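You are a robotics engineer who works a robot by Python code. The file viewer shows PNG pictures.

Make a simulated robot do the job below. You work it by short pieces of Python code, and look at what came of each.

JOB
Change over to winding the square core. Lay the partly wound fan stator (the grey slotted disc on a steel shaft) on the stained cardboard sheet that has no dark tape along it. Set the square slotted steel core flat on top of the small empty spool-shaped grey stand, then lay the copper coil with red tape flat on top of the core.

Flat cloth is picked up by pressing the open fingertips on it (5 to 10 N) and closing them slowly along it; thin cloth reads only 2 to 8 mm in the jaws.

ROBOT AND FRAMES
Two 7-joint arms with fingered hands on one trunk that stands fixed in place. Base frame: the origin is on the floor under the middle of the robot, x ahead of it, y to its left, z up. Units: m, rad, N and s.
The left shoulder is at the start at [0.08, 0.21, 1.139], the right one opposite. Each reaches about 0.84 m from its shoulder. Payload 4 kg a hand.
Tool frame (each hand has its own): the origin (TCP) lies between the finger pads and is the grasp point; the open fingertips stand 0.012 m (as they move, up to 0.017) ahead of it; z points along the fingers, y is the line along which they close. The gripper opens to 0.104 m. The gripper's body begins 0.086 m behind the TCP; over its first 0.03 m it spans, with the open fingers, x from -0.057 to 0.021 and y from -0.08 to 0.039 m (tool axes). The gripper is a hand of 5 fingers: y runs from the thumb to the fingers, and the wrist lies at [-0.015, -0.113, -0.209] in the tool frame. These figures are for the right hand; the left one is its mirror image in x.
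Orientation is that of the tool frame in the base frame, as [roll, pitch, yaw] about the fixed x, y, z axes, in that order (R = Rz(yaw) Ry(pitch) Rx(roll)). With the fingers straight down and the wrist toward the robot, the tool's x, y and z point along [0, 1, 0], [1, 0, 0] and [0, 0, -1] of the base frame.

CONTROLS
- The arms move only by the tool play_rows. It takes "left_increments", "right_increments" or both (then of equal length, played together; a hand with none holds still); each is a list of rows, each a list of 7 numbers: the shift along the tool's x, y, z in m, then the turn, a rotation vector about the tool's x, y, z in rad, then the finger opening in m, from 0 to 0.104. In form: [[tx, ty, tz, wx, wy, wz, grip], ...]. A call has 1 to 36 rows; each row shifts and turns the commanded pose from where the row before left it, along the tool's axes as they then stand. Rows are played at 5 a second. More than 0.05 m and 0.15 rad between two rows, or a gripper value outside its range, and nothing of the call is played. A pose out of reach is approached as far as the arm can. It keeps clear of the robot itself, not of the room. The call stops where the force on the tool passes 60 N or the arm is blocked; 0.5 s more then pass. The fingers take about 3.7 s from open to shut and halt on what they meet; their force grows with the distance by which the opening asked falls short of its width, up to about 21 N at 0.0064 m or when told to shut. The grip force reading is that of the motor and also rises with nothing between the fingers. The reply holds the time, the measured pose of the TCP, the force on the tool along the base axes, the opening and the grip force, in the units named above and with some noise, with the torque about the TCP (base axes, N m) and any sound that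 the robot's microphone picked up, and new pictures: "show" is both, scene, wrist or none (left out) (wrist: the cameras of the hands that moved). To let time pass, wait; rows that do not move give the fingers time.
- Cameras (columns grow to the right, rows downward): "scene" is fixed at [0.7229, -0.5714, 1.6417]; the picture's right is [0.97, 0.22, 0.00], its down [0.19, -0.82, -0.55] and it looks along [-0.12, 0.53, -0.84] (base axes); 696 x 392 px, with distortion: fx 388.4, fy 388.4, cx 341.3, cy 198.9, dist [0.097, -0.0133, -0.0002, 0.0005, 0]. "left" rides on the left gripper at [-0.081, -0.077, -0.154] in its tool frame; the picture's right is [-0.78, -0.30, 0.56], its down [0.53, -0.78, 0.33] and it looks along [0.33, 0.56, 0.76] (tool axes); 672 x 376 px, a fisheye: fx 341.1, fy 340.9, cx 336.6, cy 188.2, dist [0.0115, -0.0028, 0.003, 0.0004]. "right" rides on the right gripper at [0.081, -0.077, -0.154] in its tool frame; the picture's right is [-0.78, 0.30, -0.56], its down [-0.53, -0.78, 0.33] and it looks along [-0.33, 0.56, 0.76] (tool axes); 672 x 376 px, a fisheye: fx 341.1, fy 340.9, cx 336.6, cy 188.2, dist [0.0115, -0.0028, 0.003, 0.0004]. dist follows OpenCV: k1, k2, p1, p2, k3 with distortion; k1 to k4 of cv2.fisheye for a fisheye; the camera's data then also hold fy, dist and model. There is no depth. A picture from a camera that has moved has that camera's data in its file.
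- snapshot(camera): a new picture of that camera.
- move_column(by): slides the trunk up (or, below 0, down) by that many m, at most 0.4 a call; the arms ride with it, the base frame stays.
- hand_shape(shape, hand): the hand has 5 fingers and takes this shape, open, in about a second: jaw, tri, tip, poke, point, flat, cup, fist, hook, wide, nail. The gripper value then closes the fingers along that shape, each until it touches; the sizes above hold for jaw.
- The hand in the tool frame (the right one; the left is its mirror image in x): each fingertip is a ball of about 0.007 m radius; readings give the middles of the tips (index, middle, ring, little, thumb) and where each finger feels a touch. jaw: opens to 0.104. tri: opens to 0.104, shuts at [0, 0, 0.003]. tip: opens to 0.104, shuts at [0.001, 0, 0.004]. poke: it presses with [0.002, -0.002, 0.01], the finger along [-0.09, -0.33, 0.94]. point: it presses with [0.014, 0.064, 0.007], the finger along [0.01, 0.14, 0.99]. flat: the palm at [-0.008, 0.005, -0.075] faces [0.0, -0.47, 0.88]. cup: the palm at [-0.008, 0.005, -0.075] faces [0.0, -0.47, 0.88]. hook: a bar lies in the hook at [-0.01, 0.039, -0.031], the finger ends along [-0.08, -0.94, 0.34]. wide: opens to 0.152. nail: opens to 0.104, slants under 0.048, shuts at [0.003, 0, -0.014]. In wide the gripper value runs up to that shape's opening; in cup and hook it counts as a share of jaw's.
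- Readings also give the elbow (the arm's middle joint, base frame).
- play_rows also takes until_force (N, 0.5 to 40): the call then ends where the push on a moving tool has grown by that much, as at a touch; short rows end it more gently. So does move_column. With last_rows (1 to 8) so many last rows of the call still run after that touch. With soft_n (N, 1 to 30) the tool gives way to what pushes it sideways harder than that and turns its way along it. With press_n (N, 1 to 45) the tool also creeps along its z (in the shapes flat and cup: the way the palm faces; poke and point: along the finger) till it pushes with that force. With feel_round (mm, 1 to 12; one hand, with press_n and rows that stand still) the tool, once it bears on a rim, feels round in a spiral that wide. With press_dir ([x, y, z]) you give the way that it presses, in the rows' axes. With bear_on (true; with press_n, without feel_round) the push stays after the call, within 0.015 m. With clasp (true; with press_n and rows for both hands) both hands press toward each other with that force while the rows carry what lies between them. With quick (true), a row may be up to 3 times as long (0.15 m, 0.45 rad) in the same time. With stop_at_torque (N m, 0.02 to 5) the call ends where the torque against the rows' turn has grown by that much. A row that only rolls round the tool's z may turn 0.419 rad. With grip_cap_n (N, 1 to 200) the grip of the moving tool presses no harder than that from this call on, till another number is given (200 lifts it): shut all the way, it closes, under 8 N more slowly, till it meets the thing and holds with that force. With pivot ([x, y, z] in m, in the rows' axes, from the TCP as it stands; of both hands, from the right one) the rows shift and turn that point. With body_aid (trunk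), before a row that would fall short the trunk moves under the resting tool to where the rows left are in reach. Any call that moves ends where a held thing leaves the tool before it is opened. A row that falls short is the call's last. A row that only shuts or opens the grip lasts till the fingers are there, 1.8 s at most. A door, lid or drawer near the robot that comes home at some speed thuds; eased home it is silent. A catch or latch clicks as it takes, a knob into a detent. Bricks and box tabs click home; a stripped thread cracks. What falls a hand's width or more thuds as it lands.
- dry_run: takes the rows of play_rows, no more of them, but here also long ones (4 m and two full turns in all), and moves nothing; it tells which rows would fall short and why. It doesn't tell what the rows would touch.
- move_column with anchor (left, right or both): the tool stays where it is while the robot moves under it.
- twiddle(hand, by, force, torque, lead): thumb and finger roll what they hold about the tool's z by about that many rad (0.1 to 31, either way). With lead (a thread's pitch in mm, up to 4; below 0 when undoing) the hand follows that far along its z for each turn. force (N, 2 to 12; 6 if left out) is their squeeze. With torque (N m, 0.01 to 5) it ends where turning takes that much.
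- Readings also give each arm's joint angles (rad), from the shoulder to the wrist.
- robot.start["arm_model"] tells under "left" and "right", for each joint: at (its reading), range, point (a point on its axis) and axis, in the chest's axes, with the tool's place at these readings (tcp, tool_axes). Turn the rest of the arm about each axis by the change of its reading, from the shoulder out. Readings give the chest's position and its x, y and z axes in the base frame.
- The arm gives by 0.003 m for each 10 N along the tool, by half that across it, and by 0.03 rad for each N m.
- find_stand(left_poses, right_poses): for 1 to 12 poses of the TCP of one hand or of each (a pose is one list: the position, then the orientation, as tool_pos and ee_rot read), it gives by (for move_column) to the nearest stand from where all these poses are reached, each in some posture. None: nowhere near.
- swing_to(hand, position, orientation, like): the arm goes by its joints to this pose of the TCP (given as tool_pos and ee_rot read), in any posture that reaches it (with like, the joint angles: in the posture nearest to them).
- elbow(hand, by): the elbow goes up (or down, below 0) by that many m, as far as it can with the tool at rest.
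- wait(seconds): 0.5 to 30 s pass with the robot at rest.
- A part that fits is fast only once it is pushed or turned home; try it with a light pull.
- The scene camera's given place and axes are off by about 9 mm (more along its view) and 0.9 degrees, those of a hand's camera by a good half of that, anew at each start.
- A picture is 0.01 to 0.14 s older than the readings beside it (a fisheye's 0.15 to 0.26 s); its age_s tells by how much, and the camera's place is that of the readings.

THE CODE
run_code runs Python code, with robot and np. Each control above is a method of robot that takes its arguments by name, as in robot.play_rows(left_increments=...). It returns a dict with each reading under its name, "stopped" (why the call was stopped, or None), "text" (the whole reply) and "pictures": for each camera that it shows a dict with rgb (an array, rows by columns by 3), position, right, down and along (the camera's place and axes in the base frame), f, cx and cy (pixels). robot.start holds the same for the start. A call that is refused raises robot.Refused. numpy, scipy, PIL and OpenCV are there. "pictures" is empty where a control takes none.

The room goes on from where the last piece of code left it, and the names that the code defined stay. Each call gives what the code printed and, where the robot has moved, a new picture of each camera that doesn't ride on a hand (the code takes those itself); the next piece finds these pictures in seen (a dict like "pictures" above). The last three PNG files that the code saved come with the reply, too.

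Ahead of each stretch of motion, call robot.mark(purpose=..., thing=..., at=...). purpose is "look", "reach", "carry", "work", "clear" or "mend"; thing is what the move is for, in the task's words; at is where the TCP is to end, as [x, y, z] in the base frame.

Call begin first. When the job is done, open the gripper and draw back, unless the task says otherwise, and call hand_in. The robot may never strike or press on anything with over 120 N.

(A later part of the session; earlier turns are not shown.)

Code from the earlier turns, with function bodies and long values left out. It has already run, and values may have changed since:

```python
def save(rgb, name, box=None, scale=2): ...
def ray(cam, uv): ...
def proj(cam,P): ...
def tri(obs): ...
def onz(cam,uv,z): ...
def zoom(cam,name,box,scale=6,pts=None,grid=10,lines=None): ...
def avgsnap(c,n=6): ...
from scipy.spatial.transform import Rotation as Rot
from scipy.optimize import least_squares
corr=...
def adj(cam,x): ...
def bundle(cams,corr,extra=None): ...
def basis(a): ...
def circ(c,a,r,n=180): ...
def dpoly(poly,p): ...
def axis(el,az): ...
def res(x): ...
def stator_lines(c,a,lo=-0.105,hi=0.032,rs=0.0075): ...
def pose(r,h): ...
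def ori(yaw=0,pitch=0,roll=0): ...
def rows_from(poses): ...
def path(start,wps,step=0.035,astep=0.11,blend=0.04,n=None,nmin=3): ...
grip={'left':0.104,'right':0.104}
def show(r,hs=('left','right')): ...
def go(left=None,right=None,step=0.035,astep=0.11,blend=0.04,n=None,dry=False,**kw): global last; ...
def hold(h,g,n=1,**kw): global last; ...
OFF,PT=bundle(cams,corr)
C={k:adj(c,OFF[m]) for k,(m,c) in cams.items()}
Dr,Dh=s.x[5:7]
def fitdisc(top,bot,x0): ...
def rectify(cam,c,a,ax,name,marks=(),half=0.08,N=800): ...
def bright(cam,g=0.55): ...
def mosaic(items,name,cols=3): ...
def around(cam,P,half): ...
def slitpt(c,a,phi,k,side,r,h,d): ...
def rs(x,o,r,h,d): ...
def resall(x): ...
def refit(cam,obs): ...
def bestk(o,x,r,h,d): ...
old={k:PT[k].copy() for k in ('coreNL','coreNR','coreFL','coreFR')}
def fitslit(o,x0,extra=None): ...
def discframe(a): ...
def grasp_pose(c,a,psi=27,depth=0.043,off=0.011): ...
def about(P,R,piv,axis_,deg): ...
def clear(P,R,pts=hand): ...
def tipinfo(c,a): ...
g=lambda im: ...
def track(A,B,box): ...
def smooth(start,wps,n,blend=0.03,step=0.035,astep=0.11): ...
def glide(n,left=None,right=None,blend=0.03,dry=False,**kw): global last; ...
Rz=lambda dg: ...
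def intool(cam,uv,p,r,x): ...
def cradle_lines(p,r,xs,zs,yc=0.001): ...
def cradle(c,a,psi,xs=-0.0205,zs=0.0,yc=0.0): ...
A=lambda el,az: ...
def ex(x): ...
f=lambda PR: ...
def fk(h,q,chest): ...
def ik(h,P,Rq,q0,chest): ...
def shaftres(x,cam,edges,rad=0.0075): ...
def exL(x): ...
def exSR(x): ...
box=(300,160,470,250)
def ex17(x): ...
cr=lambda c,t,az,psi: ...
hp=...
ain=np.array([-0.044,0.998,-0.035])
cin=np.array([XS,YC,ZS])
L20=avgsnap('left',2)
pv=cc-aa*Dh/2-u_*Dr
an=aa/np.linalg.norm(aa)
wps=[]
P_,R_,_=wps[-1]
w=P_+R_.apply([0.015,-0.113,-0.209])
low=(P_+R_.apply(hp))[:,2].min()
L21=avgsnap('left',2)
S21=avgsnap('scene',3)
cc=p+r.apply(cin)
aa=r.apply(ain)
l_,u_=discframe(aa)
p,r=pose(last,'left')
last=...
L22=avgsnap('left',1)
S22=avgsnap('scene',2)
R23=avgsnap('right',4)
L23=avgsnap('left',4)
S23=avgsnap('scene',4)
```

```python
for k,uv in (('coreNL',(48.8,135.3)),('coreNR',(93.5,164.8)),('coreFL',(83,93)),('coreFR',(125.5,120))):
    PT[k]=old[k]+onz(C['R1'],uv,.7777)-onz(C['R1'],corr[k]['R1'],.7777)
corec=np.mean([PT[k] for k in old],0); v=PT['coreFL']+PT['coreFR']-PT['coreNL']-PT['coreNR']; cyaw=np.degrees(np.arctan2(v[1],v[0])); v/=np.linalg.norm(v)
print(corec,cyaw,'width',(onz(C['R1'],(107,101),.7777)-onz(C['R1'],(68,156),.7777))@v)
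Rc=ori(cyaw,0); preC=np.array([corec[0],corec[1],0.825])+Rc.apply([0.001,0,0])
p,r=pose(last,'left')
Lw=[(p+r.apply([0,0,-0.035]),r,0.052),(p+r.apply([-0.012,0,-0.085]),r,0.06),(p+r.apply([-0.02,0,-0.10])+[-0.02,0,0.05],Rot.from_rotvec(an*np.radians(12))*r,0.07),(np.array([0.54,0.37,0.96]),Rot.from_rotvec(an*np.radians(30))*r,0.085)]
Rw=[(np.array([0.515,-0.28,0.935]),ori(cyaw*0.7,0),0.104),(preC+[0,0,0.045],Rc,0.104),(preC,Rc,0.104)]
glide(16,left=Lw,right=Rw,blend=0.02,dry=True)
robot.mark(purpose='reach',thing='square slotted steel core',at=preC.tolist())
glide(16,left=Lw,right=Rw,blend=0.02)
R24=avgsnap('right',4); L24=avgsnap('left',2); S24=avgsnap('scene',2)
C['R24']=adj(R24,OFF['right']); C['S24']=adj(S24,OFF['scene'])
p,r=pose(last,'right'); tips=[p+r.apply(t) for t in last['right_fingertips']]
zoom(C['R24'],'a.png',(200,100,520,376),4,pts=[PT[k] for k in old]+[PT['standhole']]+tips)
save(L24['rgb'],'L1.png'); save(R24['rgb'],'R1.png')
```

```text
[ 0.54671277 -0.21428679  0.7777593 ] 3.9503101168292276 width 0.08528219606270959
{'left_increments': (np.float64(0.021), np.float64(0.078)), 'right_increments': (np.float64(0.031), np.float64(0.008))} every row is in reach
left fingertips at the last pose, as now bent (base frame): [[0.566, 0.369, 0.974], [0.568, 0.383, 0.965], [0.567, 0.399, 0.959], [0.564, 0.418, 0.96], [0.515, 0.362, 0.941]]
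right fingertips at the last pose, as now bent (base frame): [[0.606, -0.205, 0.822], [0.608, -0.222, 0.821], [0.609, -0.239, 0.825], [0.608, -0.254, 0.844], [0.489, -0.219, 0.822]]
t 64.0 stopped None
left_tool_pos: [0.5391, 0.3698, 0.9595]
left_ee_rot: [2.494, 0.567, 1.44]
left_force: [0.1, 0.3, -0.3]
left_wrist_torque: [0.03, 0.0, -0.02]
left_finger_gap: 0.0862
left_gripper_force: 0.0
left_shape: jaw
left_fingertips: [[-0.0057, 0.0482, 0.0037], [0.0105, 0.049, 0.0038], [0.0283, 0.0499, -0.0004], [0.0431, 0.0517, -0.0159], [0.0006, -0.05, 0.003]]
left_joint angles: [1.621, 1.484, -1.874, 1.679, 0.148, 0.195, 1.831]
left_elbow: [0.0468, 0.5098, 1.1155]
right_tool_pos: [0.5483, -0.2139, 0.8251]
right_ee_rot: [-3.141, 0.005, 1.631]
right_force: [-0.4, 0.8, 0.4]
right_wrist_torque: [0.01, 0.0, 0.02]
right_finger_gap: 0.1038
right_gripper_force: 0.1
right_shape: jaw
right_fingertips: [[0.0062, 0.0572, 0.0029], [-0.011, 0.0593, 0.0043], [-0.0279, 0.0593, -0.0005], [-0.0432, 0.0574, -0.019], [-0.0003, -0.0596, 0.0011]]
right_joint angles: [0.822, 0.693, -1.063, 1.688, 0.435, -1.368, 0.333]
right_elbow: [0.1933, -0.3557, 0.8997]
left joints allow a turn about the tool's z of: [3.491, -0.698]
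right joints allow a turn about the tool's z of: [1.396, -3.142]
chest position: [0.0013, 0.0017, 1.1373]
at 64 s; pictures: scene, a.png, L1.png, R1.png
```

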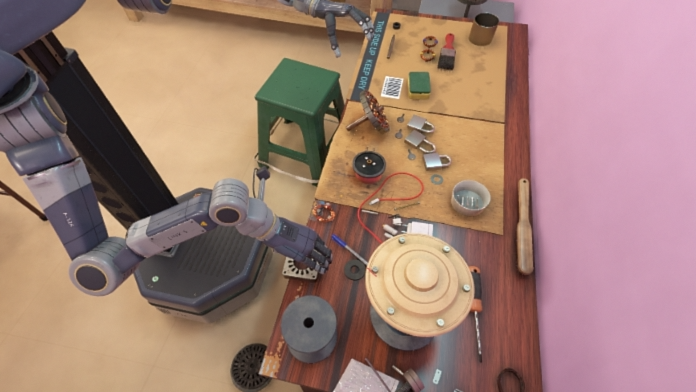

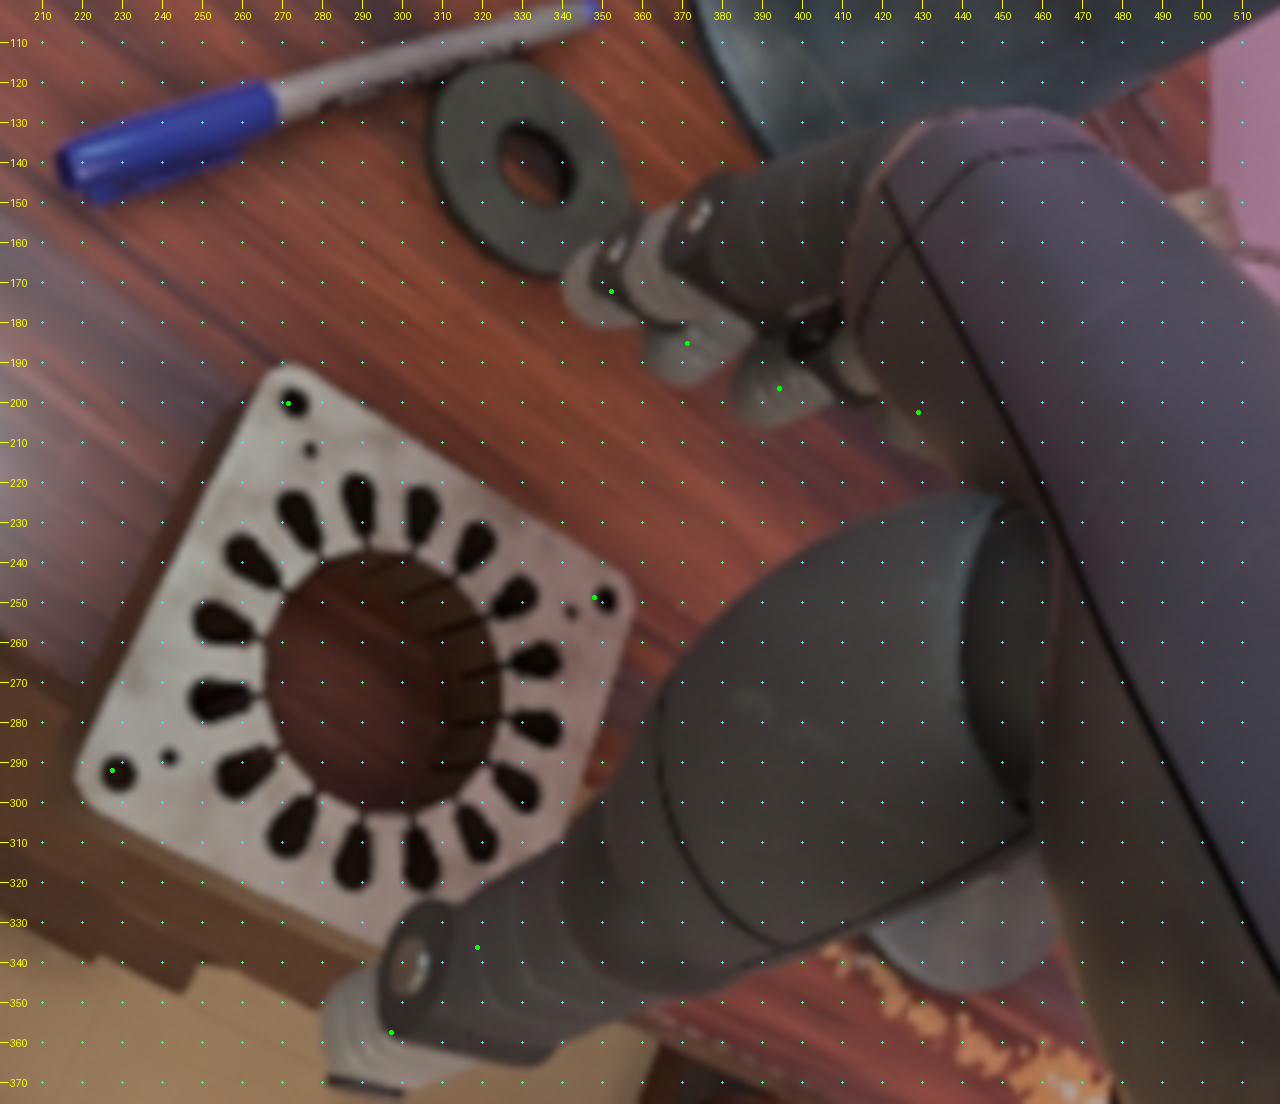

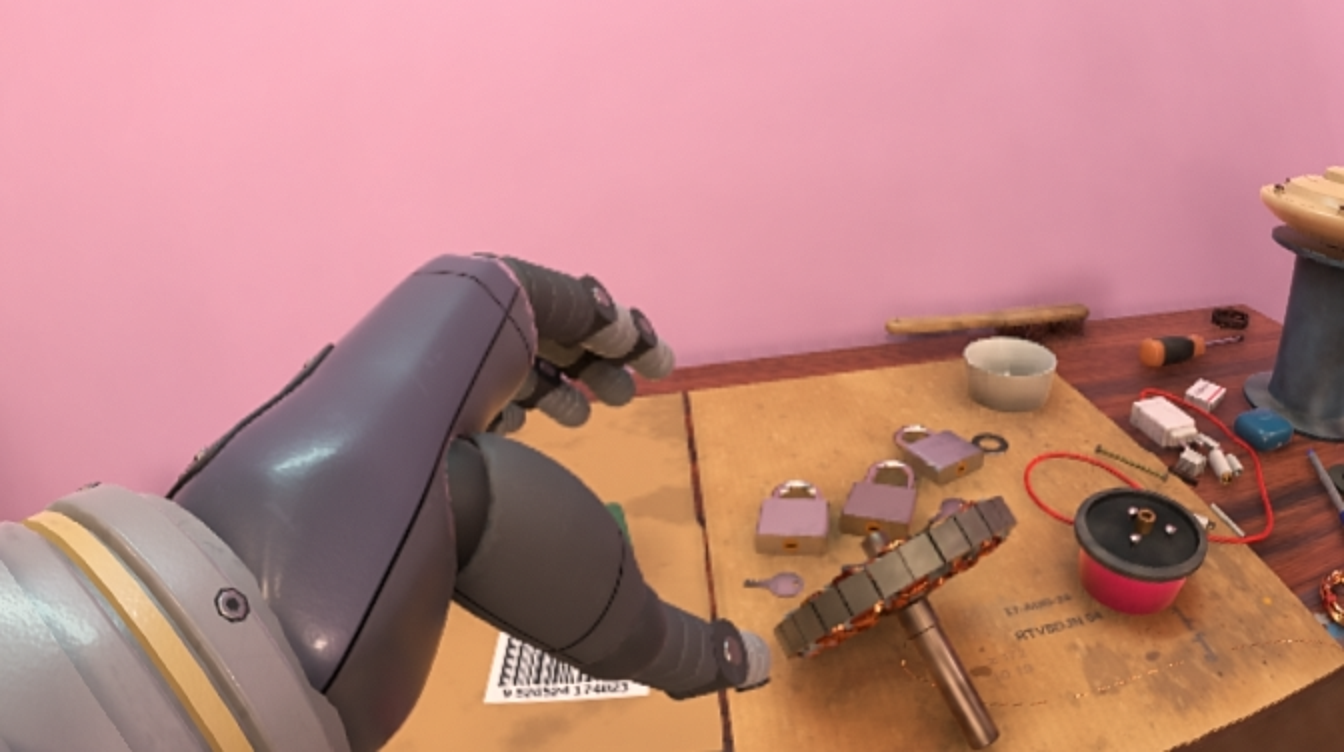

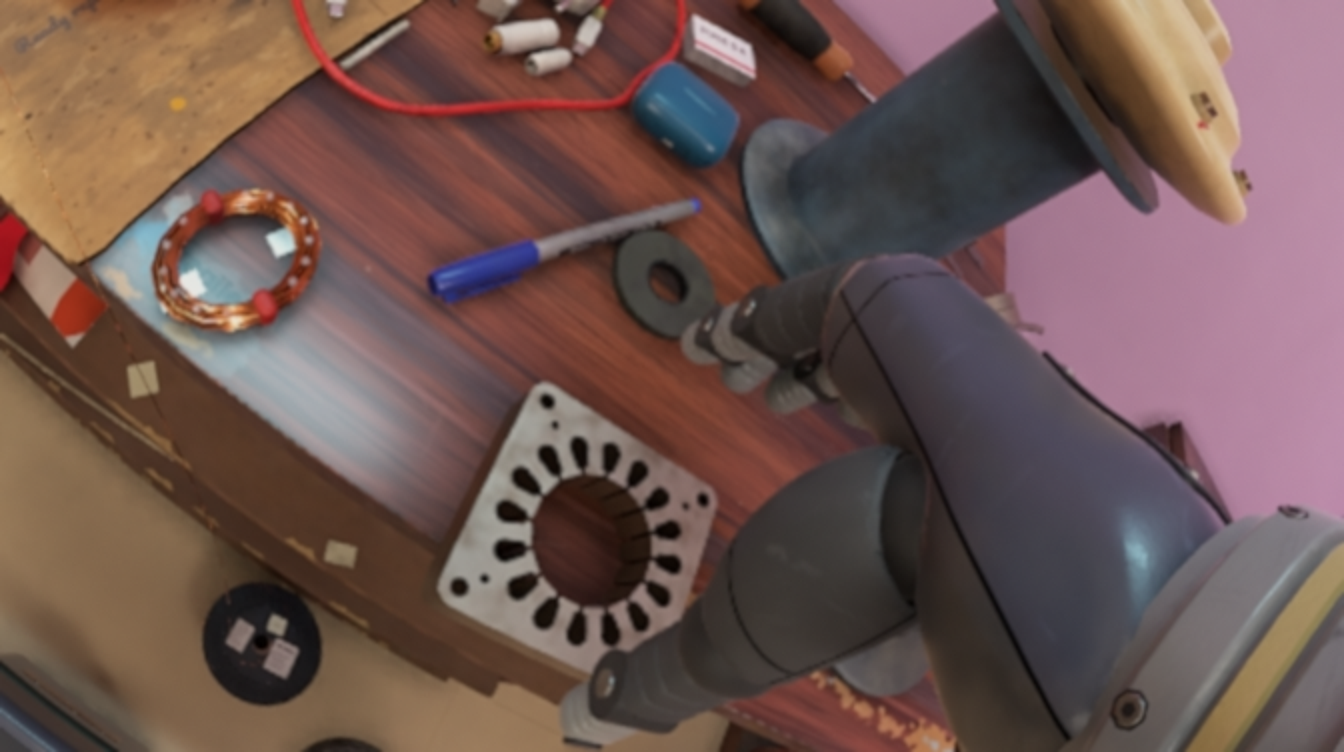

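```python
h={k:onz(C['R24'],uv,.7777) for k,uv in (('coreFL',(273,200)),('coreFR',(350.6,249.3)),('coreNL',(229.2,292.8)))}
print(np.linalg.norm(h['coreFL']-h['coreFR']),np.linalg.norm(h['coreFL']-h['coreNL']))
cm=(h['coreFR']+h['coreNL'])/2; v1=h['coreFL']-h['coreNL']; v2=h['coreFL']-h['coreFR']
yw=np.degrees(np.arctan2(v1[1],v1[0])+np.arctan2(-v2[0],v2[1]))/2; print(cm,yw)
cm=(2*cm+corec)/3; Rc=ori((yw+cyaw)/2,0)
GC=np.array([cm[0],cm[1],0.7705])+Rc.apply([0.001,0,0])
robot.mark(purpose='reach',thing='square slotted steel core',at=GC.tolist())
glide(7,right=[(GC+[0,0,0.025],Rc,0.104),(GC,Rc,0.100)],blend=0.01)
if last['stopped'] is None and np.linalg.norm(last['right_force'])<3: hold('right',0.0,2)
R25=avgsnap('right',3); C['R25']=adj(R25,OFF['right'])
save(R25['rgb'],'R1.png')
```

```text
0.06960435905981051 0.06971458895737759
[ 0.54724206 -0.2157539   0.7777    ] 3.851412127832911
t 65.9 stopped None
right_tool_pos: [0.5455, -0.2146, 0.7723]
right_ee_rot: [3.13, -0.005, 1.64]
right_force: [-0.3, 0.2, 2.8]
right_wrist_torque: [-0.03, -0.16, -0.02]
right_finger_gap: 0.1001
right_gripper_force: 0.1
right_shape: jaw
right_fingertips: [[0.0056, 0.053, 0.0044], [-0.0106, 0.0569, 0.0045], [-0.0267, 0.0571, 0.0003], [-0.0426, 0.0534, -0.0182], [0.0003, -0.0579, 0.0021]]
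right_touch: [-, [-0.0105, 0.0597, 0.0123], -, -, -]
right_joint angles: [0.883, 0.579, -1.133, 1.611, 0.372, -1.204, 0.276]
right_elbow: [0.1651, -0.3434, 0.8828]
right joints allow a turn about the tool's z of: [1.745, -2.793]
chest position: [0.0008, 0.0019, 1.1378]
t 68.5 stopped None
right_tool_pos: [0.545, -0.2144, 0.7728]
right_ee_rot: [3.134, -0.001, 1.643]
right_force: [-1.6, -0.8, 3.6]
right_mean force: [0.7, -0.47, 3.21]
right_wrist_torque: [0.01, -0.27, -0.02]
right_finger_gap: 0.086
right_gripper_force: 20.6
right_shape: jaw
right_fingertips: [[0.0051, 0.0465, 0.0061], [-0.0109, 0.0436, 0.0036], [-0.0279, 0.0443, 0.0004], [-0.042, 0.0462, -0.0136], [0.0004, -0.0474, 0.0045]]
right_touch: [[0.0061, 0.04, -0.0101], [-0.01, 0.0414, 0.0065], [-0.028, 0.0375, 0.0], -, [0.0005, -0.0412, -0.0026]]
right_joint angles: [0.881, 0.583, -1.134, 1.613, 0.372, -1.21, 0.278]
right_elbow: [0.1684, -0.3422, 0.8854]
right joints allow a turn about the tool's z of: [1.745, -2.793]
chest position: [0.0019, 0.0006, 1.139]
at 68 s; pictures: scene, R1.png
```

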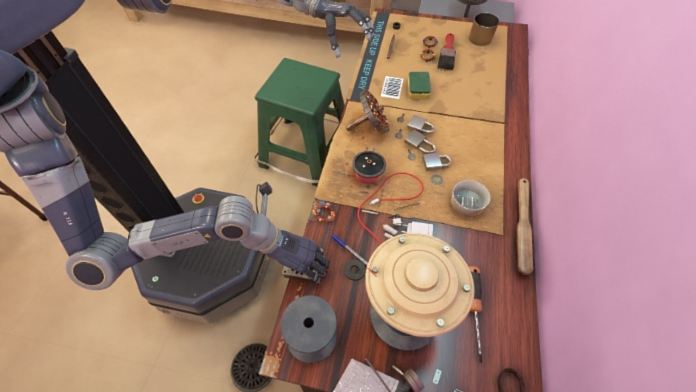

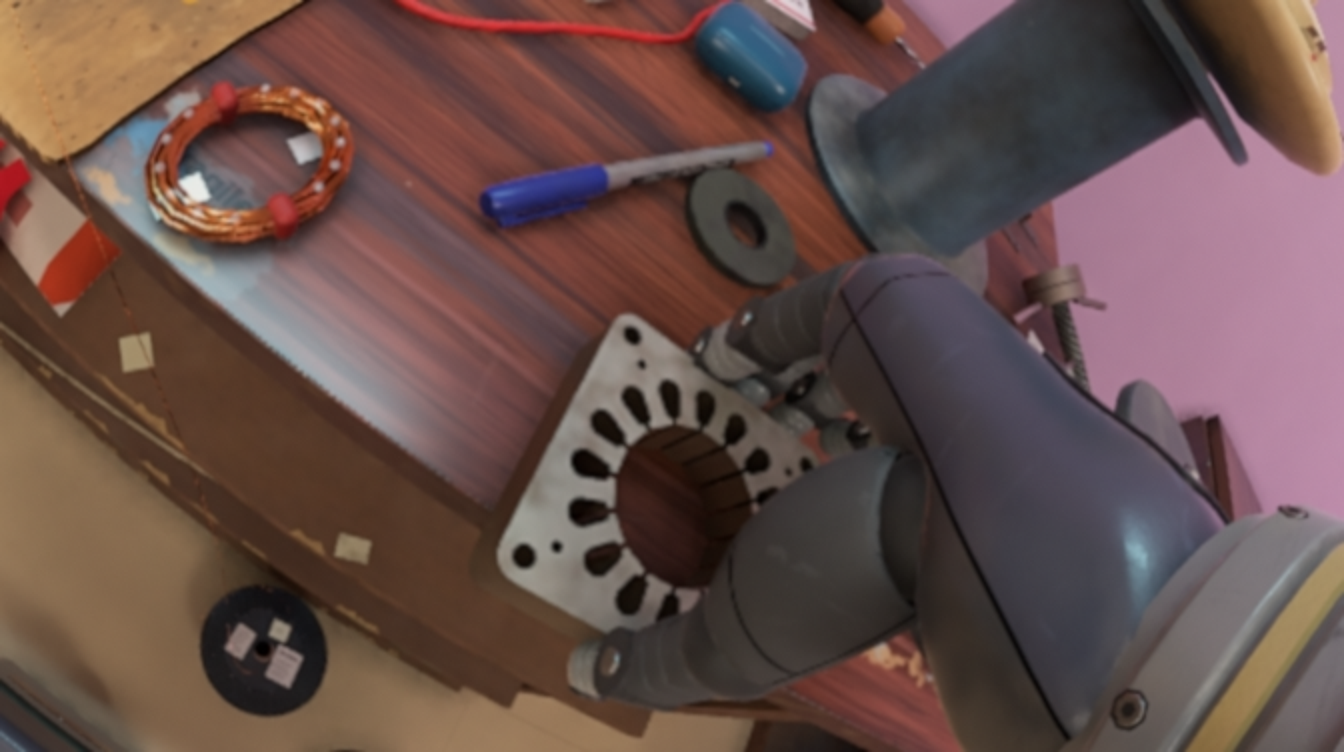

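```python
p,r=pose(last,'right')
robot.mark(purpose='carry',thing='square slotted steel core',at=[0.613,-0.369,0.871])
glide(5,right=[(p+[0.004,0,0.020],r,0.0)])
R26=avgsnap('right',3); C['R26']=adj(R26,OFF['right'])
cbox=(255,160,390,300); print(track(R25['rgb'],R26['rgb'],cbox))
zoom(C['R25'],'a.png',(220,130,450,360),4); zoom(C['R26'],'b.png',(220,130,450,360),4)
```

```text
t 69.7 stopped None
right_tool_pos: [0.5514, -0.2148, 0.7905]
right_ee_rot: [-3.14, -0.001, 1.642]
right_force: [-0.6, 0.1, -6.1]
right_wrist_torque: [0.02, -0.01, -0.03]
right_finger_gap: 0.0848
right_gripper_force: 20.9
right_shape: jaw
right_fingertips: [[0.0059, 0.0462, 0.0059], [-0.0109, 0.0436, 0.0036], [-0.0279, 0.0443, 0.0004], [-0.042, 0.0462, -0.0136], [-0.0002, -0.0457, 0.0034]]
right_touch: [[0.0074, 0.0407, -0.0105], [-0.0109, 0.0397, 0.0037], [-0.0286, 0.0392, -0.0007], -, [-0.0004, -0.0408, -0.0004]]
right_joint angles: [0.846, 0.634, -1.1, 1.623, 0.407, -1.264, 0.293]
right_elbow: [0.1786, -0.3484, 0.8897]
right joints allow a turn about the tool's z of: [1.571, -2.793]
chest position: [0.0036, 0.0005, 1.1378]
[-0.46 -0.24]
at 70 s; pictures: scene, a.png, b.png
```

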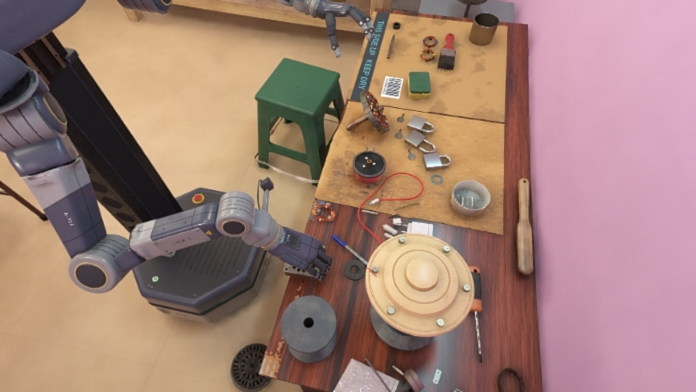

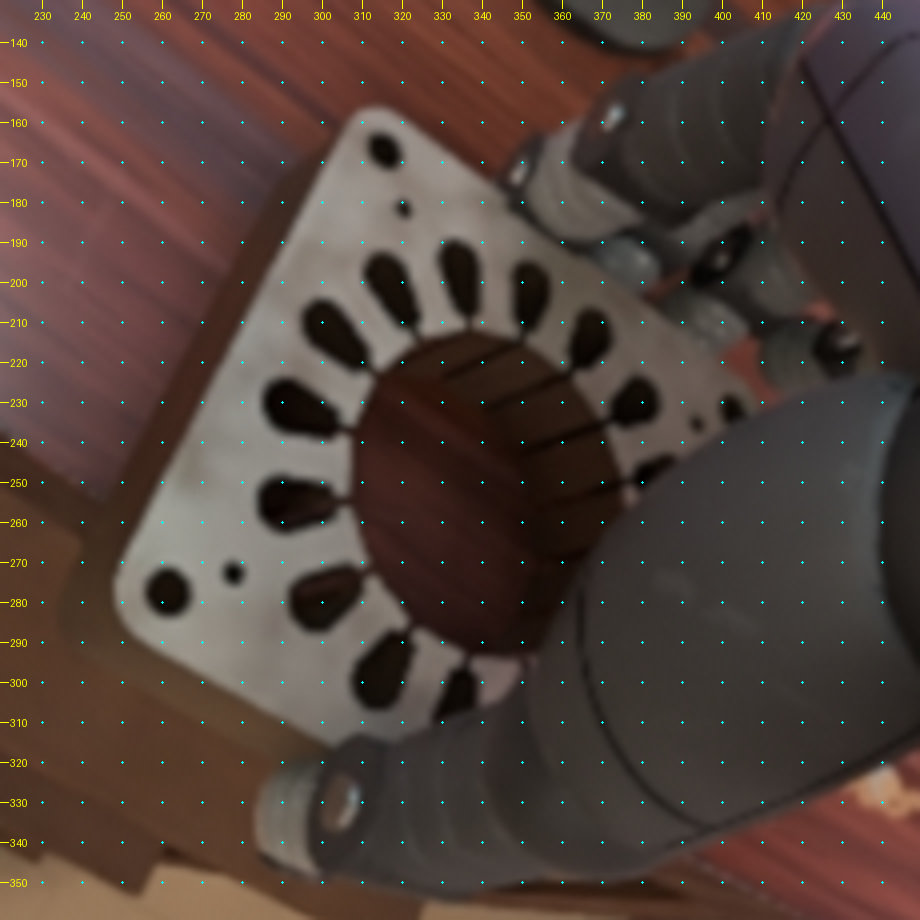

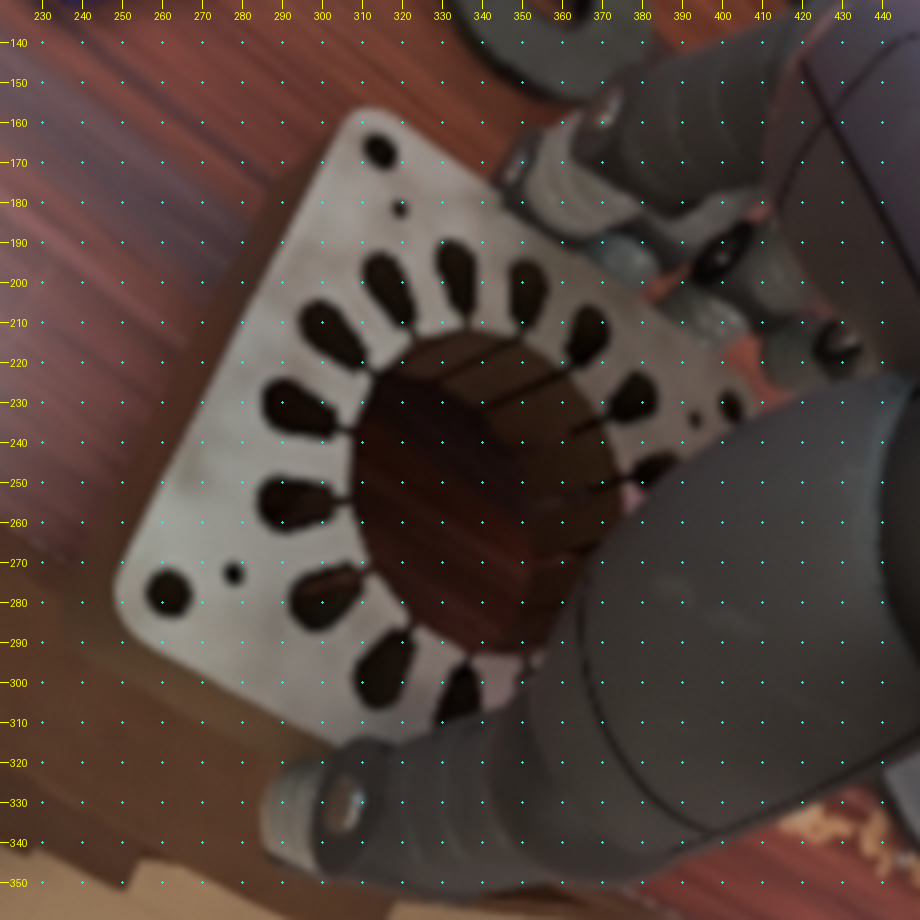

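```python
p,r=pose(last,'right'); st=PT['standhole']
over=np.array([st[0],st[1],0.884])
wps=[(np.array([0.565,-0.222,0.895]),r,0.0),(np.array([0.595,-0.31,0.912]),r,0.0),(over+[0,0.003,0.02],r,0.0),(over,r,0.0)]
for P_,R_,_ in smooth((p,r,0),wps,17,0.025)[4:12]: print(P_.round(3),end=' ')
glide(17,right=wps,blend=0.025,dry=True)
robot.mark(purpose='carry',thing='square slotted steel core',at=[float(st[0]),float(st[1]),0.871])
glide(17,right=wps,blend=0.025)
R27=avgsnap('right',3); C['R27']=adj(R27,OFF['right']); S27=avgsnap('scene',3); C['S27']=adj(S27,OFF['scene'])
print(track(R26['rgb'],R27['rgb'],cbox))
p,r=pose(last,'right')
sq=lambda z,h=0.042:p+r.apply([[h,h,z],[h,-h,z],[-h,-h,z],[-h,h,z],[h,h,z]])
ln=[circ(st,[0,0,1],0.0545),circ(st-[0,0,0.0995],[0,0,1],0.0545),sq(-0.009)]
zoom(C['R27'],'a.png',(160,100,450,376),4,lines=ln); zoom(C['S27'],'b.png',(260,270,360,370),8,lines=ln)
```

```text
[ 0.556 -0.217  0.828] [ 0.559 -0.219  0.847] [ 0.562 -0.22   0.868] [ 0.566 -0.226  0.888] [ 0.572 -0.242  0.899] [ 0.58  -0.266  0.903] [ 0.588 -0.289  0.908] [ 0.595 -0.311  0.91 ] {'right_increments': (np.float64(0.025), np.float64(0.0))} every row is in reach
right fingertips at the last pose, as now bent (base frame): [[0.658, -0.36, 0.877], [0.657, -0.377, 0.879], [0.659, -0.394, 0.883], [0.662, -0.409, 0.897], [0.567, -0.373, 0.879]]
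t 74.2 stopped None
right_tool_pos: [0.6123, -0.3701, 0.8819]
right_ee_rot: [-3.14, -0.001, 1.642]
right_force: [-0.5, -0.2, -5.5]
right_wrist_torque: [0.01, -0.01, -0.02]
right_finger_gap: 0.0848
right_gripper_force: 20.6
right_shape: jaw
right_fingertips: [[0.0058, 0.0472, 0.006], [-0.0109, 0.0436, 0.0036], [-0.0279, 0.0438, 0.0015], [-0.042, 0.0462, -0.0136], [-0.0002, -0.0457, 0.0034]]
right_touch: [[0.0065, 0.041, -0.0074], [-0.0119, 0.0402, 0.0035], [-0.0274, 0.0389, 0.0008], -, [0.0006, -0.0416, 0.0023]]
right_joint angles: [0.876, 1.002, -0.84, 1.276, 0.791, -1.314, -0.063]
right_elbow: [0.226, -0.4098, 0.9653]
right joints allow a turn about the tool's z of: [2.269, -1.222]
chest position: [0.0034, -0.001, 1.138]
[-2.37 -0.29]
at 74 s; pictures: scene, a.png, b.png
```

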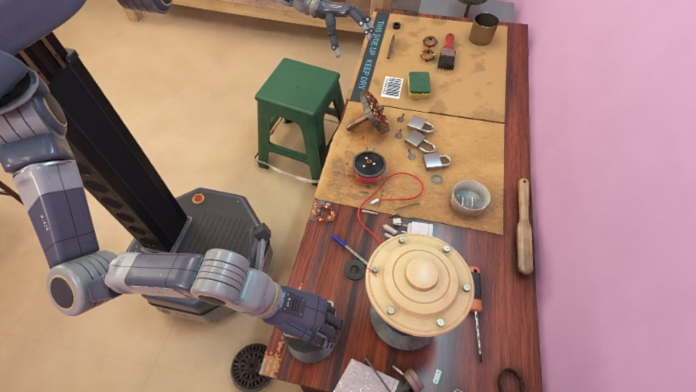

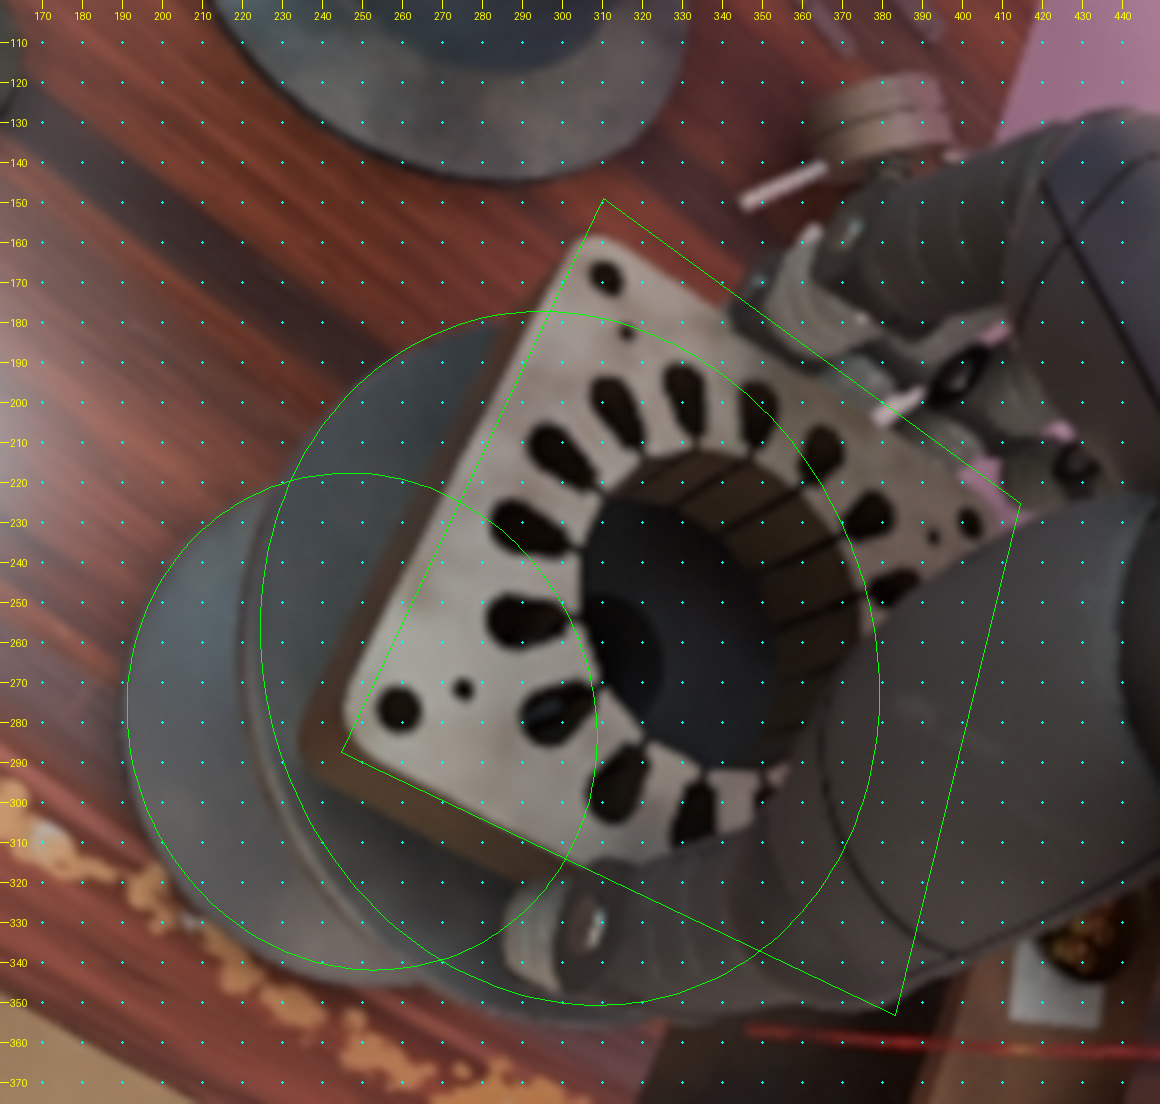

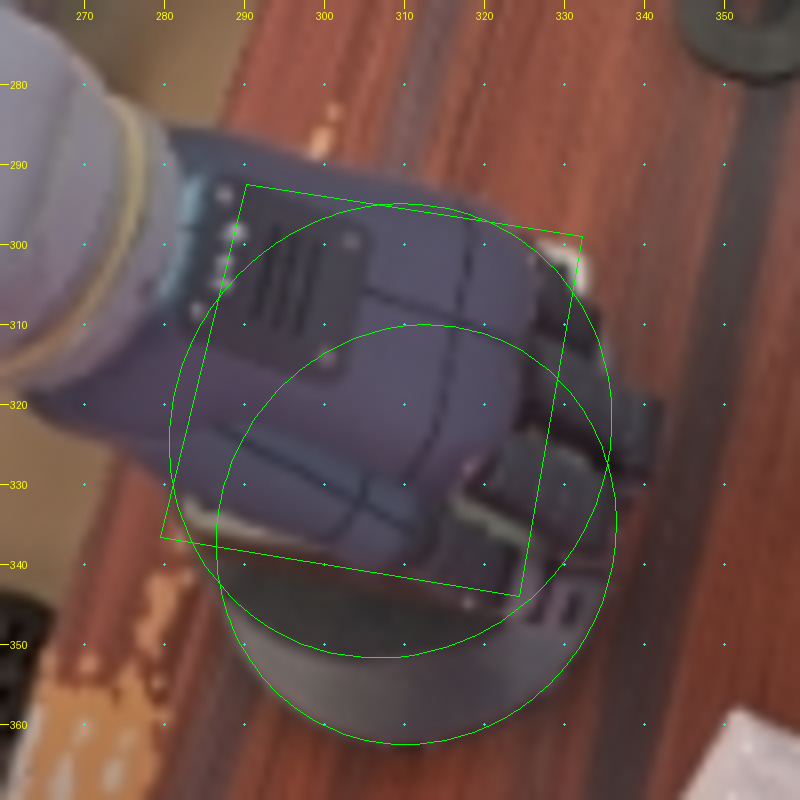

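```python
p,r=pose(last,'right'); tgt=p+[0.0,0.0,-0.016]
robot.mark(purpose='carry',thing='square slotted steel core',at=(p+[0,0,-0.011]).tolist())
glide(6,right=[(tgt,r,0.0)],until_force=5)
R28=avgsnap('right',3); C['R28']=adj(R28,OFF['right'])
print(track(R27['rgb'],R28['rgb'],cbox))
save(R28['rgb'],'R1.png')
# coil geometry from the stored pictures
zoom(C['R25'],'a.png',(55,25,195,140),8); zoom(C['R24'],'b.png',(55,75,180,185),8)
```

```text
t 76.0 stopped stopped in row 6 (right hand): the force on the tool changed by as much as was asked; the commanded pose now lies on the row's line, as far along as the tool got
right_tool_pos: [0.6125, -0.3698, 0.8725]
right_ee_rot: [3.138, -0.005, 1.643]
right_force: [-0.6, -0.4, -2.5]
right_wrist_torque: [0.04, -0.1, 0.03]
right_finger_gap: 0.0851
right_gripper_force: 20.5
right_shape: jaw
right_fingertips: [[0.0058, 0.0472, 0.006], [-0.0109, 0.0436, 0.0036], [-0.0279, 0.0438, 0.0015], [-0.042, 0.0462, -0.0136], [-0.0002, -0.0457, 0.0034]]
right_touch: [[0.0066, 0.0396, -0.0093], [-0.0113, 0.0397, 0.0039], [-0.0275, 0.0388, 0.0012], -, [-0.0001, -0.0412, 0.0009]]
right_joint angles: [0.876, 0.979, -0.841, 1.271, 0.78, -1.293, -0.075]
right_elbow: [0.2218, -0.4058, 0.9596]
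right joints allow a turn about the tool's z of: [2.269, -1.222]
chest position: [0.0029, -0.0007, 1.138]
stopped in row 6 (right hand): the force on the tool changed by as much as was asked; the commanded pose now lies on the row's line, as far along as the tool got
[2.   0.73]
at 76 s; pictures: scene, R1.png, a.png, b.png
```

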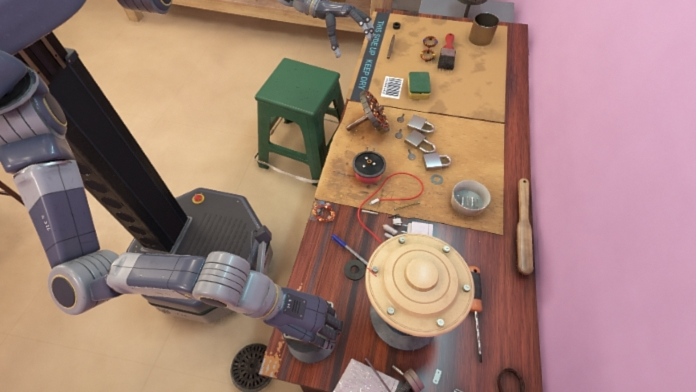

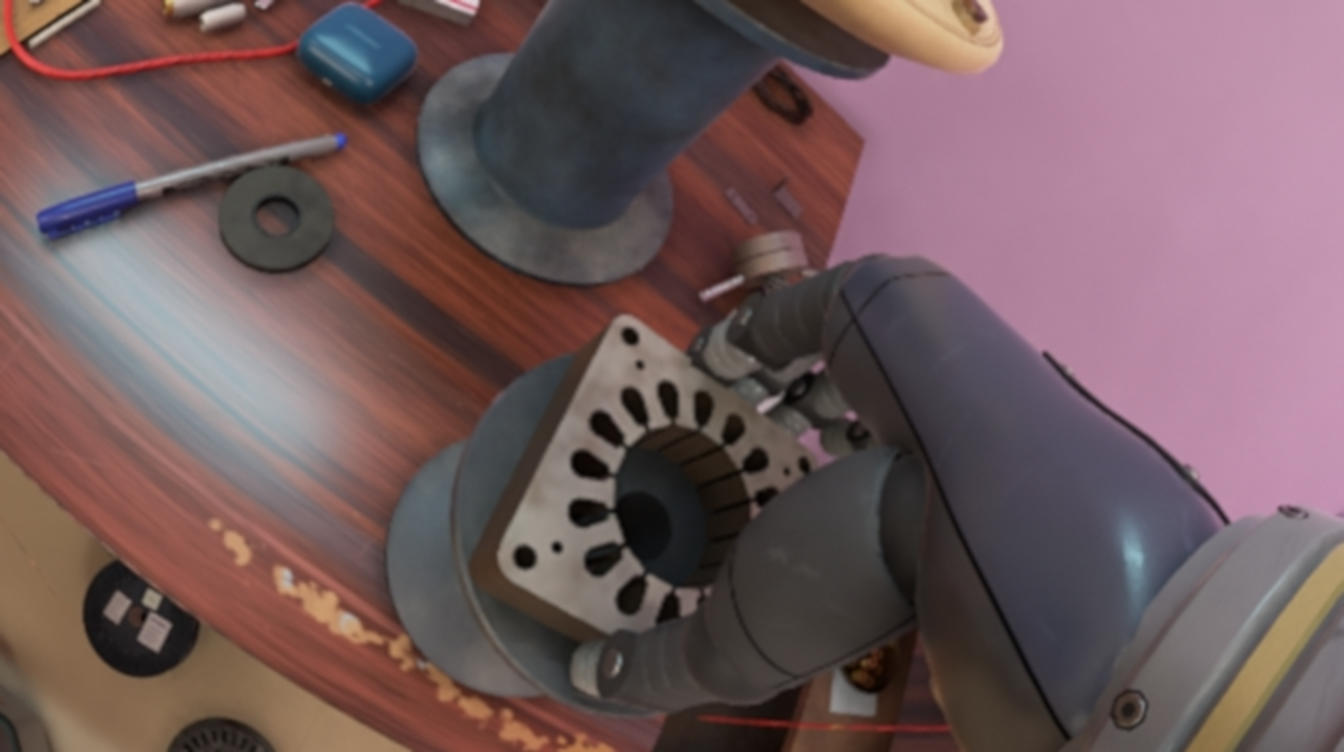

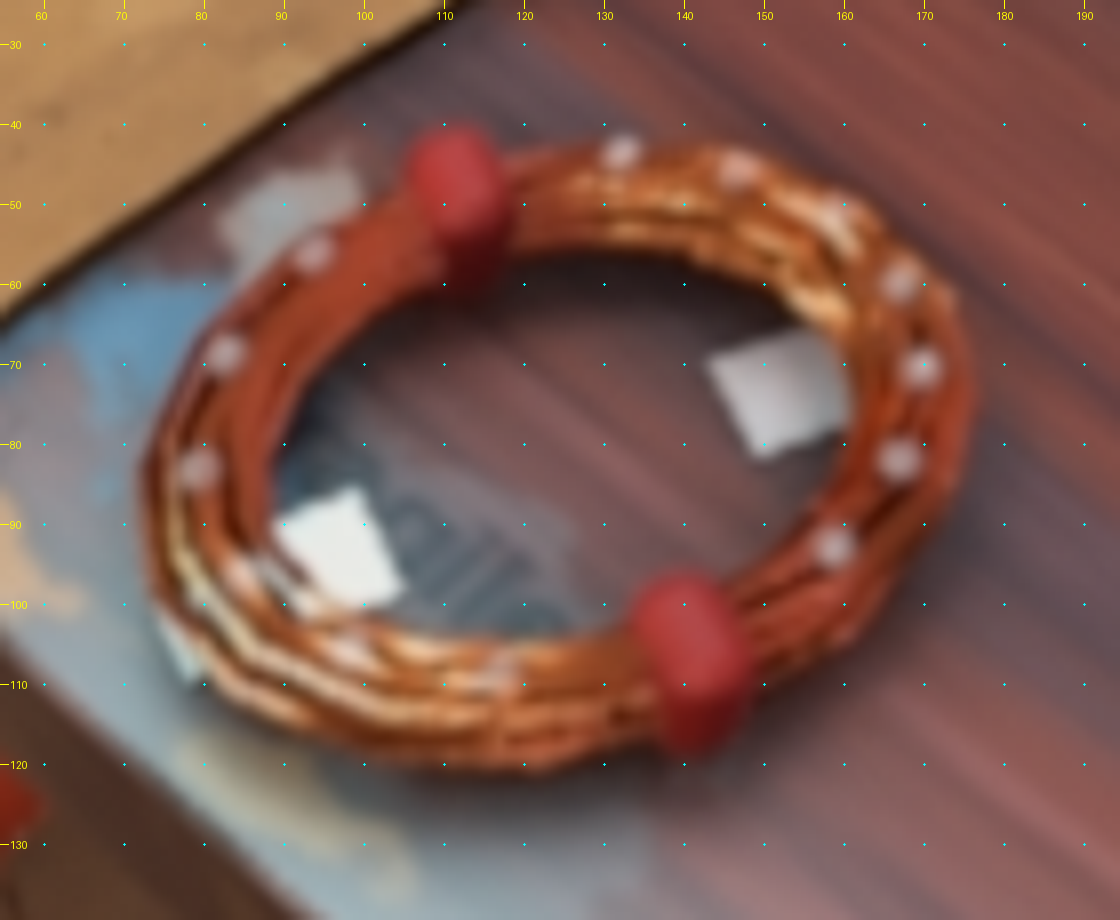

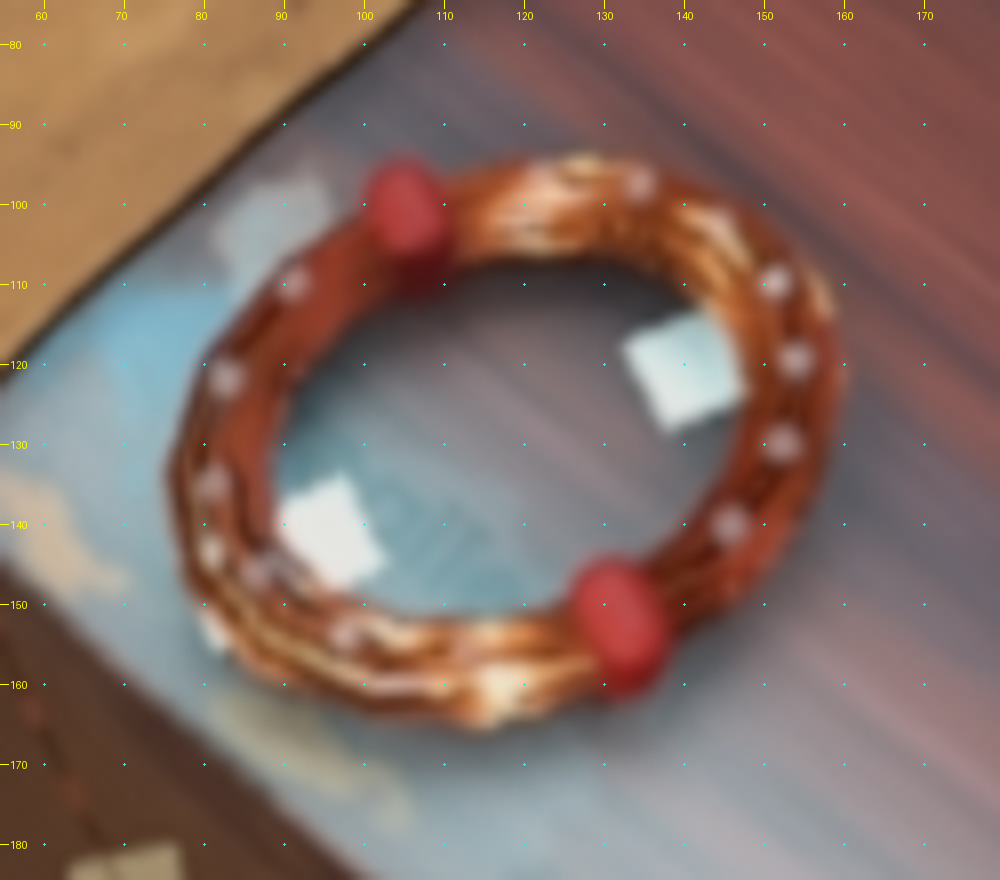

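```python
dots={'R25':[(132.2,43.6),(147,45.7),(167,59.5),(169.5,70.5),(167,82),(158.5,93),(79.5,83),(82.5,68.6),(93.5,56.2),(98,105.7)],
      'R24':[(122.5,97),(134.3,97.3),(151.3,109.7),(154,119.3),(152.3,129.8),(145.7,140),(81,134.7),(82.7,121.7),(91.2,109.7),(97.5,153.8)]}
# tie both close pictures to the fixed landmarks
PT['ringc']=onz(C['R1'],(140,66),0.761); 
C['R24']=refit(adj(R24,OFF['right']),{'coreFL':(273,200),'coreFR':(350.6,249.3),'coreNL':(229.2,292.8),'t_yellow':(89,51.7),'floorlabel':(138.3,311.8),'pentip':(348,102.7),'sticker':(71.3,189.3)})
C['R25']=refit(adj(R25,OFF['right']),{'coreFL':(315.5,167),'coreFR':(402.8,231.8),'coreNL':(261.5,277.5),'floorlabel':(139.7,314.6),'pentip':(384.5,74.3),'sticker':(67.8,176)})
D=[]
for a_,b_ in zip(dots['R25'],dots['R24']):
    P,e=tri([(C['R25'],a_),(C['R24'],b_)]); print(P.round(4),e); D.append(P)
for n,ob in (('tapeL',[('R25',(112,51)),('R24',(105.7,102.7)),('L23',(628,341.7)),('L0',(510,201.8))]),('tapeR',[('R25',(141,107.5)),('R24',(132,153)),('L23',(649,345.7)),('L0',(541.4,195.2))]),('w1',[('R25',(152.5,73.5)),('R24',(140,120.7)),('L0',(523.3,187.3)),('sc',(328.7,216.7))]),('stain',[('R25',(91,51)),('R24',(89,102)),('L0',(505.5,211.8)),('sc',(327,203.5))])):
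    print(n,tri([(C[c],uv) for c,uv in ob]))
outer=[('R24',uv) for uv in [(75.3,134),(79,119),(88,107.5),(116,95),(128,93.5),(141,96.5),(153,105),(160.3,120),(158,134),(151,148),(116,165.5),(101,164),(88,159),(78,149)]]+[('R25',uv) for uv in [(72,85),(78,67),(91,54),(124,43),(143,42.5),(160,48),(173,60),(176.7,74),(173,89),(162,104),(122,121),(104,119.5),(87,113),(74.5,100)]]
inner=[('R24',uv) for uv in [(89,130),(94,118),(120,106.5),(135,108.5),(146,130),(139,141),(117,151.5)]]+[('R25',uv) for uv in [(88.5,81),(96,67),(128,55.5),(146,58.5),(160,82),(151,94),(122,104.5)]]
def ell(x,n=240):
    t=np.linspace(0,2*np.pi,n); u=np.array([np.cos(x[3]),np.sin(x[3]),0]); w=np.array([-u[1],u[0],0])
    return x[:3]+np.outer(np.cos(t),u)*x[4]+np.outer(np.sin(t),w)*x[5]
def coilres(x,obs,z0,sz=0.001):
    E=ell(x); out=[]
    for c,uv in obs:
        o,d_=ray(C[c],uv); out.append((np.linalg.norm(np.cross(E-o,d_),axis=1).min()-x[6])/0.0004)
    return np.r_[out,(x[2]-z0)/sz]
s=least_squares(coilres,[0.559,-0.064,0.762,-0.38,0.026,0.02,0.0045],args=(outer+inner,0.7615),x_scale=0.001); coil=s.x; print(coil.round(4),np.degrees(coil[3]),s.cost)
print('table edge',onz(C['R24'],(105,198),.757),onz(C['R24'],(60,149),.757))
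print('bore r',[np.linalg.norm(onz(C['R24'],uv,.7777)[:2]-corec[:2]).round(4) for uv in [(265.5,268),(325,272),(296,237),(297,303)]])
```

```text
refit [ 0.0004 -0.0006 -0.0023] [ 0.003  -0.0043  0.0008] 8.38
refit [-0.0008 -0.0035 -0.0022] [ 0.013  -0.0078 -0.0017] 51.66
[ 0.5796 -0.0476  0.7601] [0.0004, 0.0004]
[ 0.587  -0.0534  0.7575] [0.0001, 0.0001]
[ 0.5869 -0.0704  0.7594] [0.0, 0.0]
[ 0.5833 -0.0764  0.7574] [0.0001, 0.0001]
[ 0.5766 -0.0807  0.7563] [0.0, 0.0]
[ 0.5678 -0.082   0.7552] [0.0, 0.0]
[ 0.5404 -0.0442  0.7554] [0.0002, 0.0002]
[ 0.5477 -0.0385  0.7564] [0.0003, 0.0003]
[ 0.5584 -0.0363  0.7565] [0.0004, 0.0004]
[ 0.5383 -0.0622  0.7537] [0.0001, 0.0001]
tapeL (array([ 0.56684969, -0.04409464,  0.7641259 ]), [0.0026, 0.0006, 0.003, 0.0002])
tapeR (array([ 0.55085041, -0.08352091,  0.76437467]), [0.0022, 0.0005, 0.0024, 0.0004])
w1 (array([ 0.57574946, -0.06974023,  0.75604992]), [0.0007, 0.0006, 0.0004, 0.0001])
stain (array([ 0.56092144, -0.03156882,  0.75670437]), [0.0013, 0.001, 0.0007, 0.0005])
[ 0.5605 -0.0617  0.7572 -0.3996  0.027   0.0217  0.0044] -22.893665901918997 34.06453548344635
table edge [ 0.51781492 -0.08689362  0.757     ] [ 0.52305005 -0.04087355  0.757     ]
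bore r [np.float64(0.022), np.float64(0.0221), np.float64(0.0222), np.float64(0.022)]
at 76 s; pictures: none, as the robot has not moved
```

```python
PT['stain']=tri([(C['L0'],(505.5,211.8)),(C['sc'],(327,203.5)),(C['R0'],(71.5,109))])[0]
C['R25']=refit(adj(R25,OFF['right']),{'w1':(152.5,73.5),'w2':(97,94),'pentip':(384.5,74.3),'ringc':(371,112),'floorlabel':(139.7,314.6)})
C['R24']=refit(adj(R24,OFF['right']),{'w1':(140,120.7),'w2':(96,141),'pentip':(348,102.7),'ringc':(333.3,140.7),'t_yellow':(89,51.7),'floorlabel':(138.3,311.8)})
C['L23']=refit(adj(L23,OFF['left']),{'t_yellow':(595,336.5),'pentip':(584.7,282.7),'ringc':(611,298)})
low=[('L23',uv) for uv in [(618.5,337),(621,331),(626,328.7),(636,332.5),(657.7,354),(655,360),(650,361.7),(641,357.5),(630,350.5)]]
lo0=[('L0',uv) for uv in [(524,176.5),(537,182),(543.5,205),(538,217),(527,221.5),(514,215),(507.8,192),(513,180.5)]]
s=least_squares(coilres,[0.559,-0.064,0.762,-0.38,0.026,0.02,0.0045],args=(outer+inner+low+lo0,0.7615,0.01),x_scale=0.001,loss='soft_l1'); coil=s.x; print(coil.round(4),np.degrees(coil[3]),s.cost)
print(PT['w1'],PT['w2'],PT['stain'],PT['t_yellow'])
ln=[ell(coil),ell(np.r_[coil[:2],0.7565,coil[3:]])]
zoom(bright(C['L23'],0.8),'a.png',(600,315,672,376),14,lines=ln); zoom(bright(C['L23'],0.8),'b.png',(600,315,672,376),14,grid=None); zoom(C['R25'],'c.png',(55,25,195,140),7,lines=ln)
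```

```text
refit [ 0.0004 -0.0011 -0.0008] [ 0.0024 -0.0041  0.0045] 39.01
refit [ 0.0003 -0.0004 -0.0022] [ 0.0014 -0.0037  0.0023] 16.36
refit [-0.0012  0.0002 -0.0017] [-0.0014  0.0002  0.0015] 1.81
[ 0.559  -0.0633  0.7623 -0.4146  0.0262  0.021   0.0043] -23.75628377539036 32.17997654805605
[ 0.57569773 -0.06973247  0.75732321] [ 0.5432854  -0.05685887  0.75808654] [ 0.56101402 -0.03183827  0.75772313] [0.59102694 0.0008912  0.75994029]
at 76 s; pictures: a.png, b.png, c.png
```

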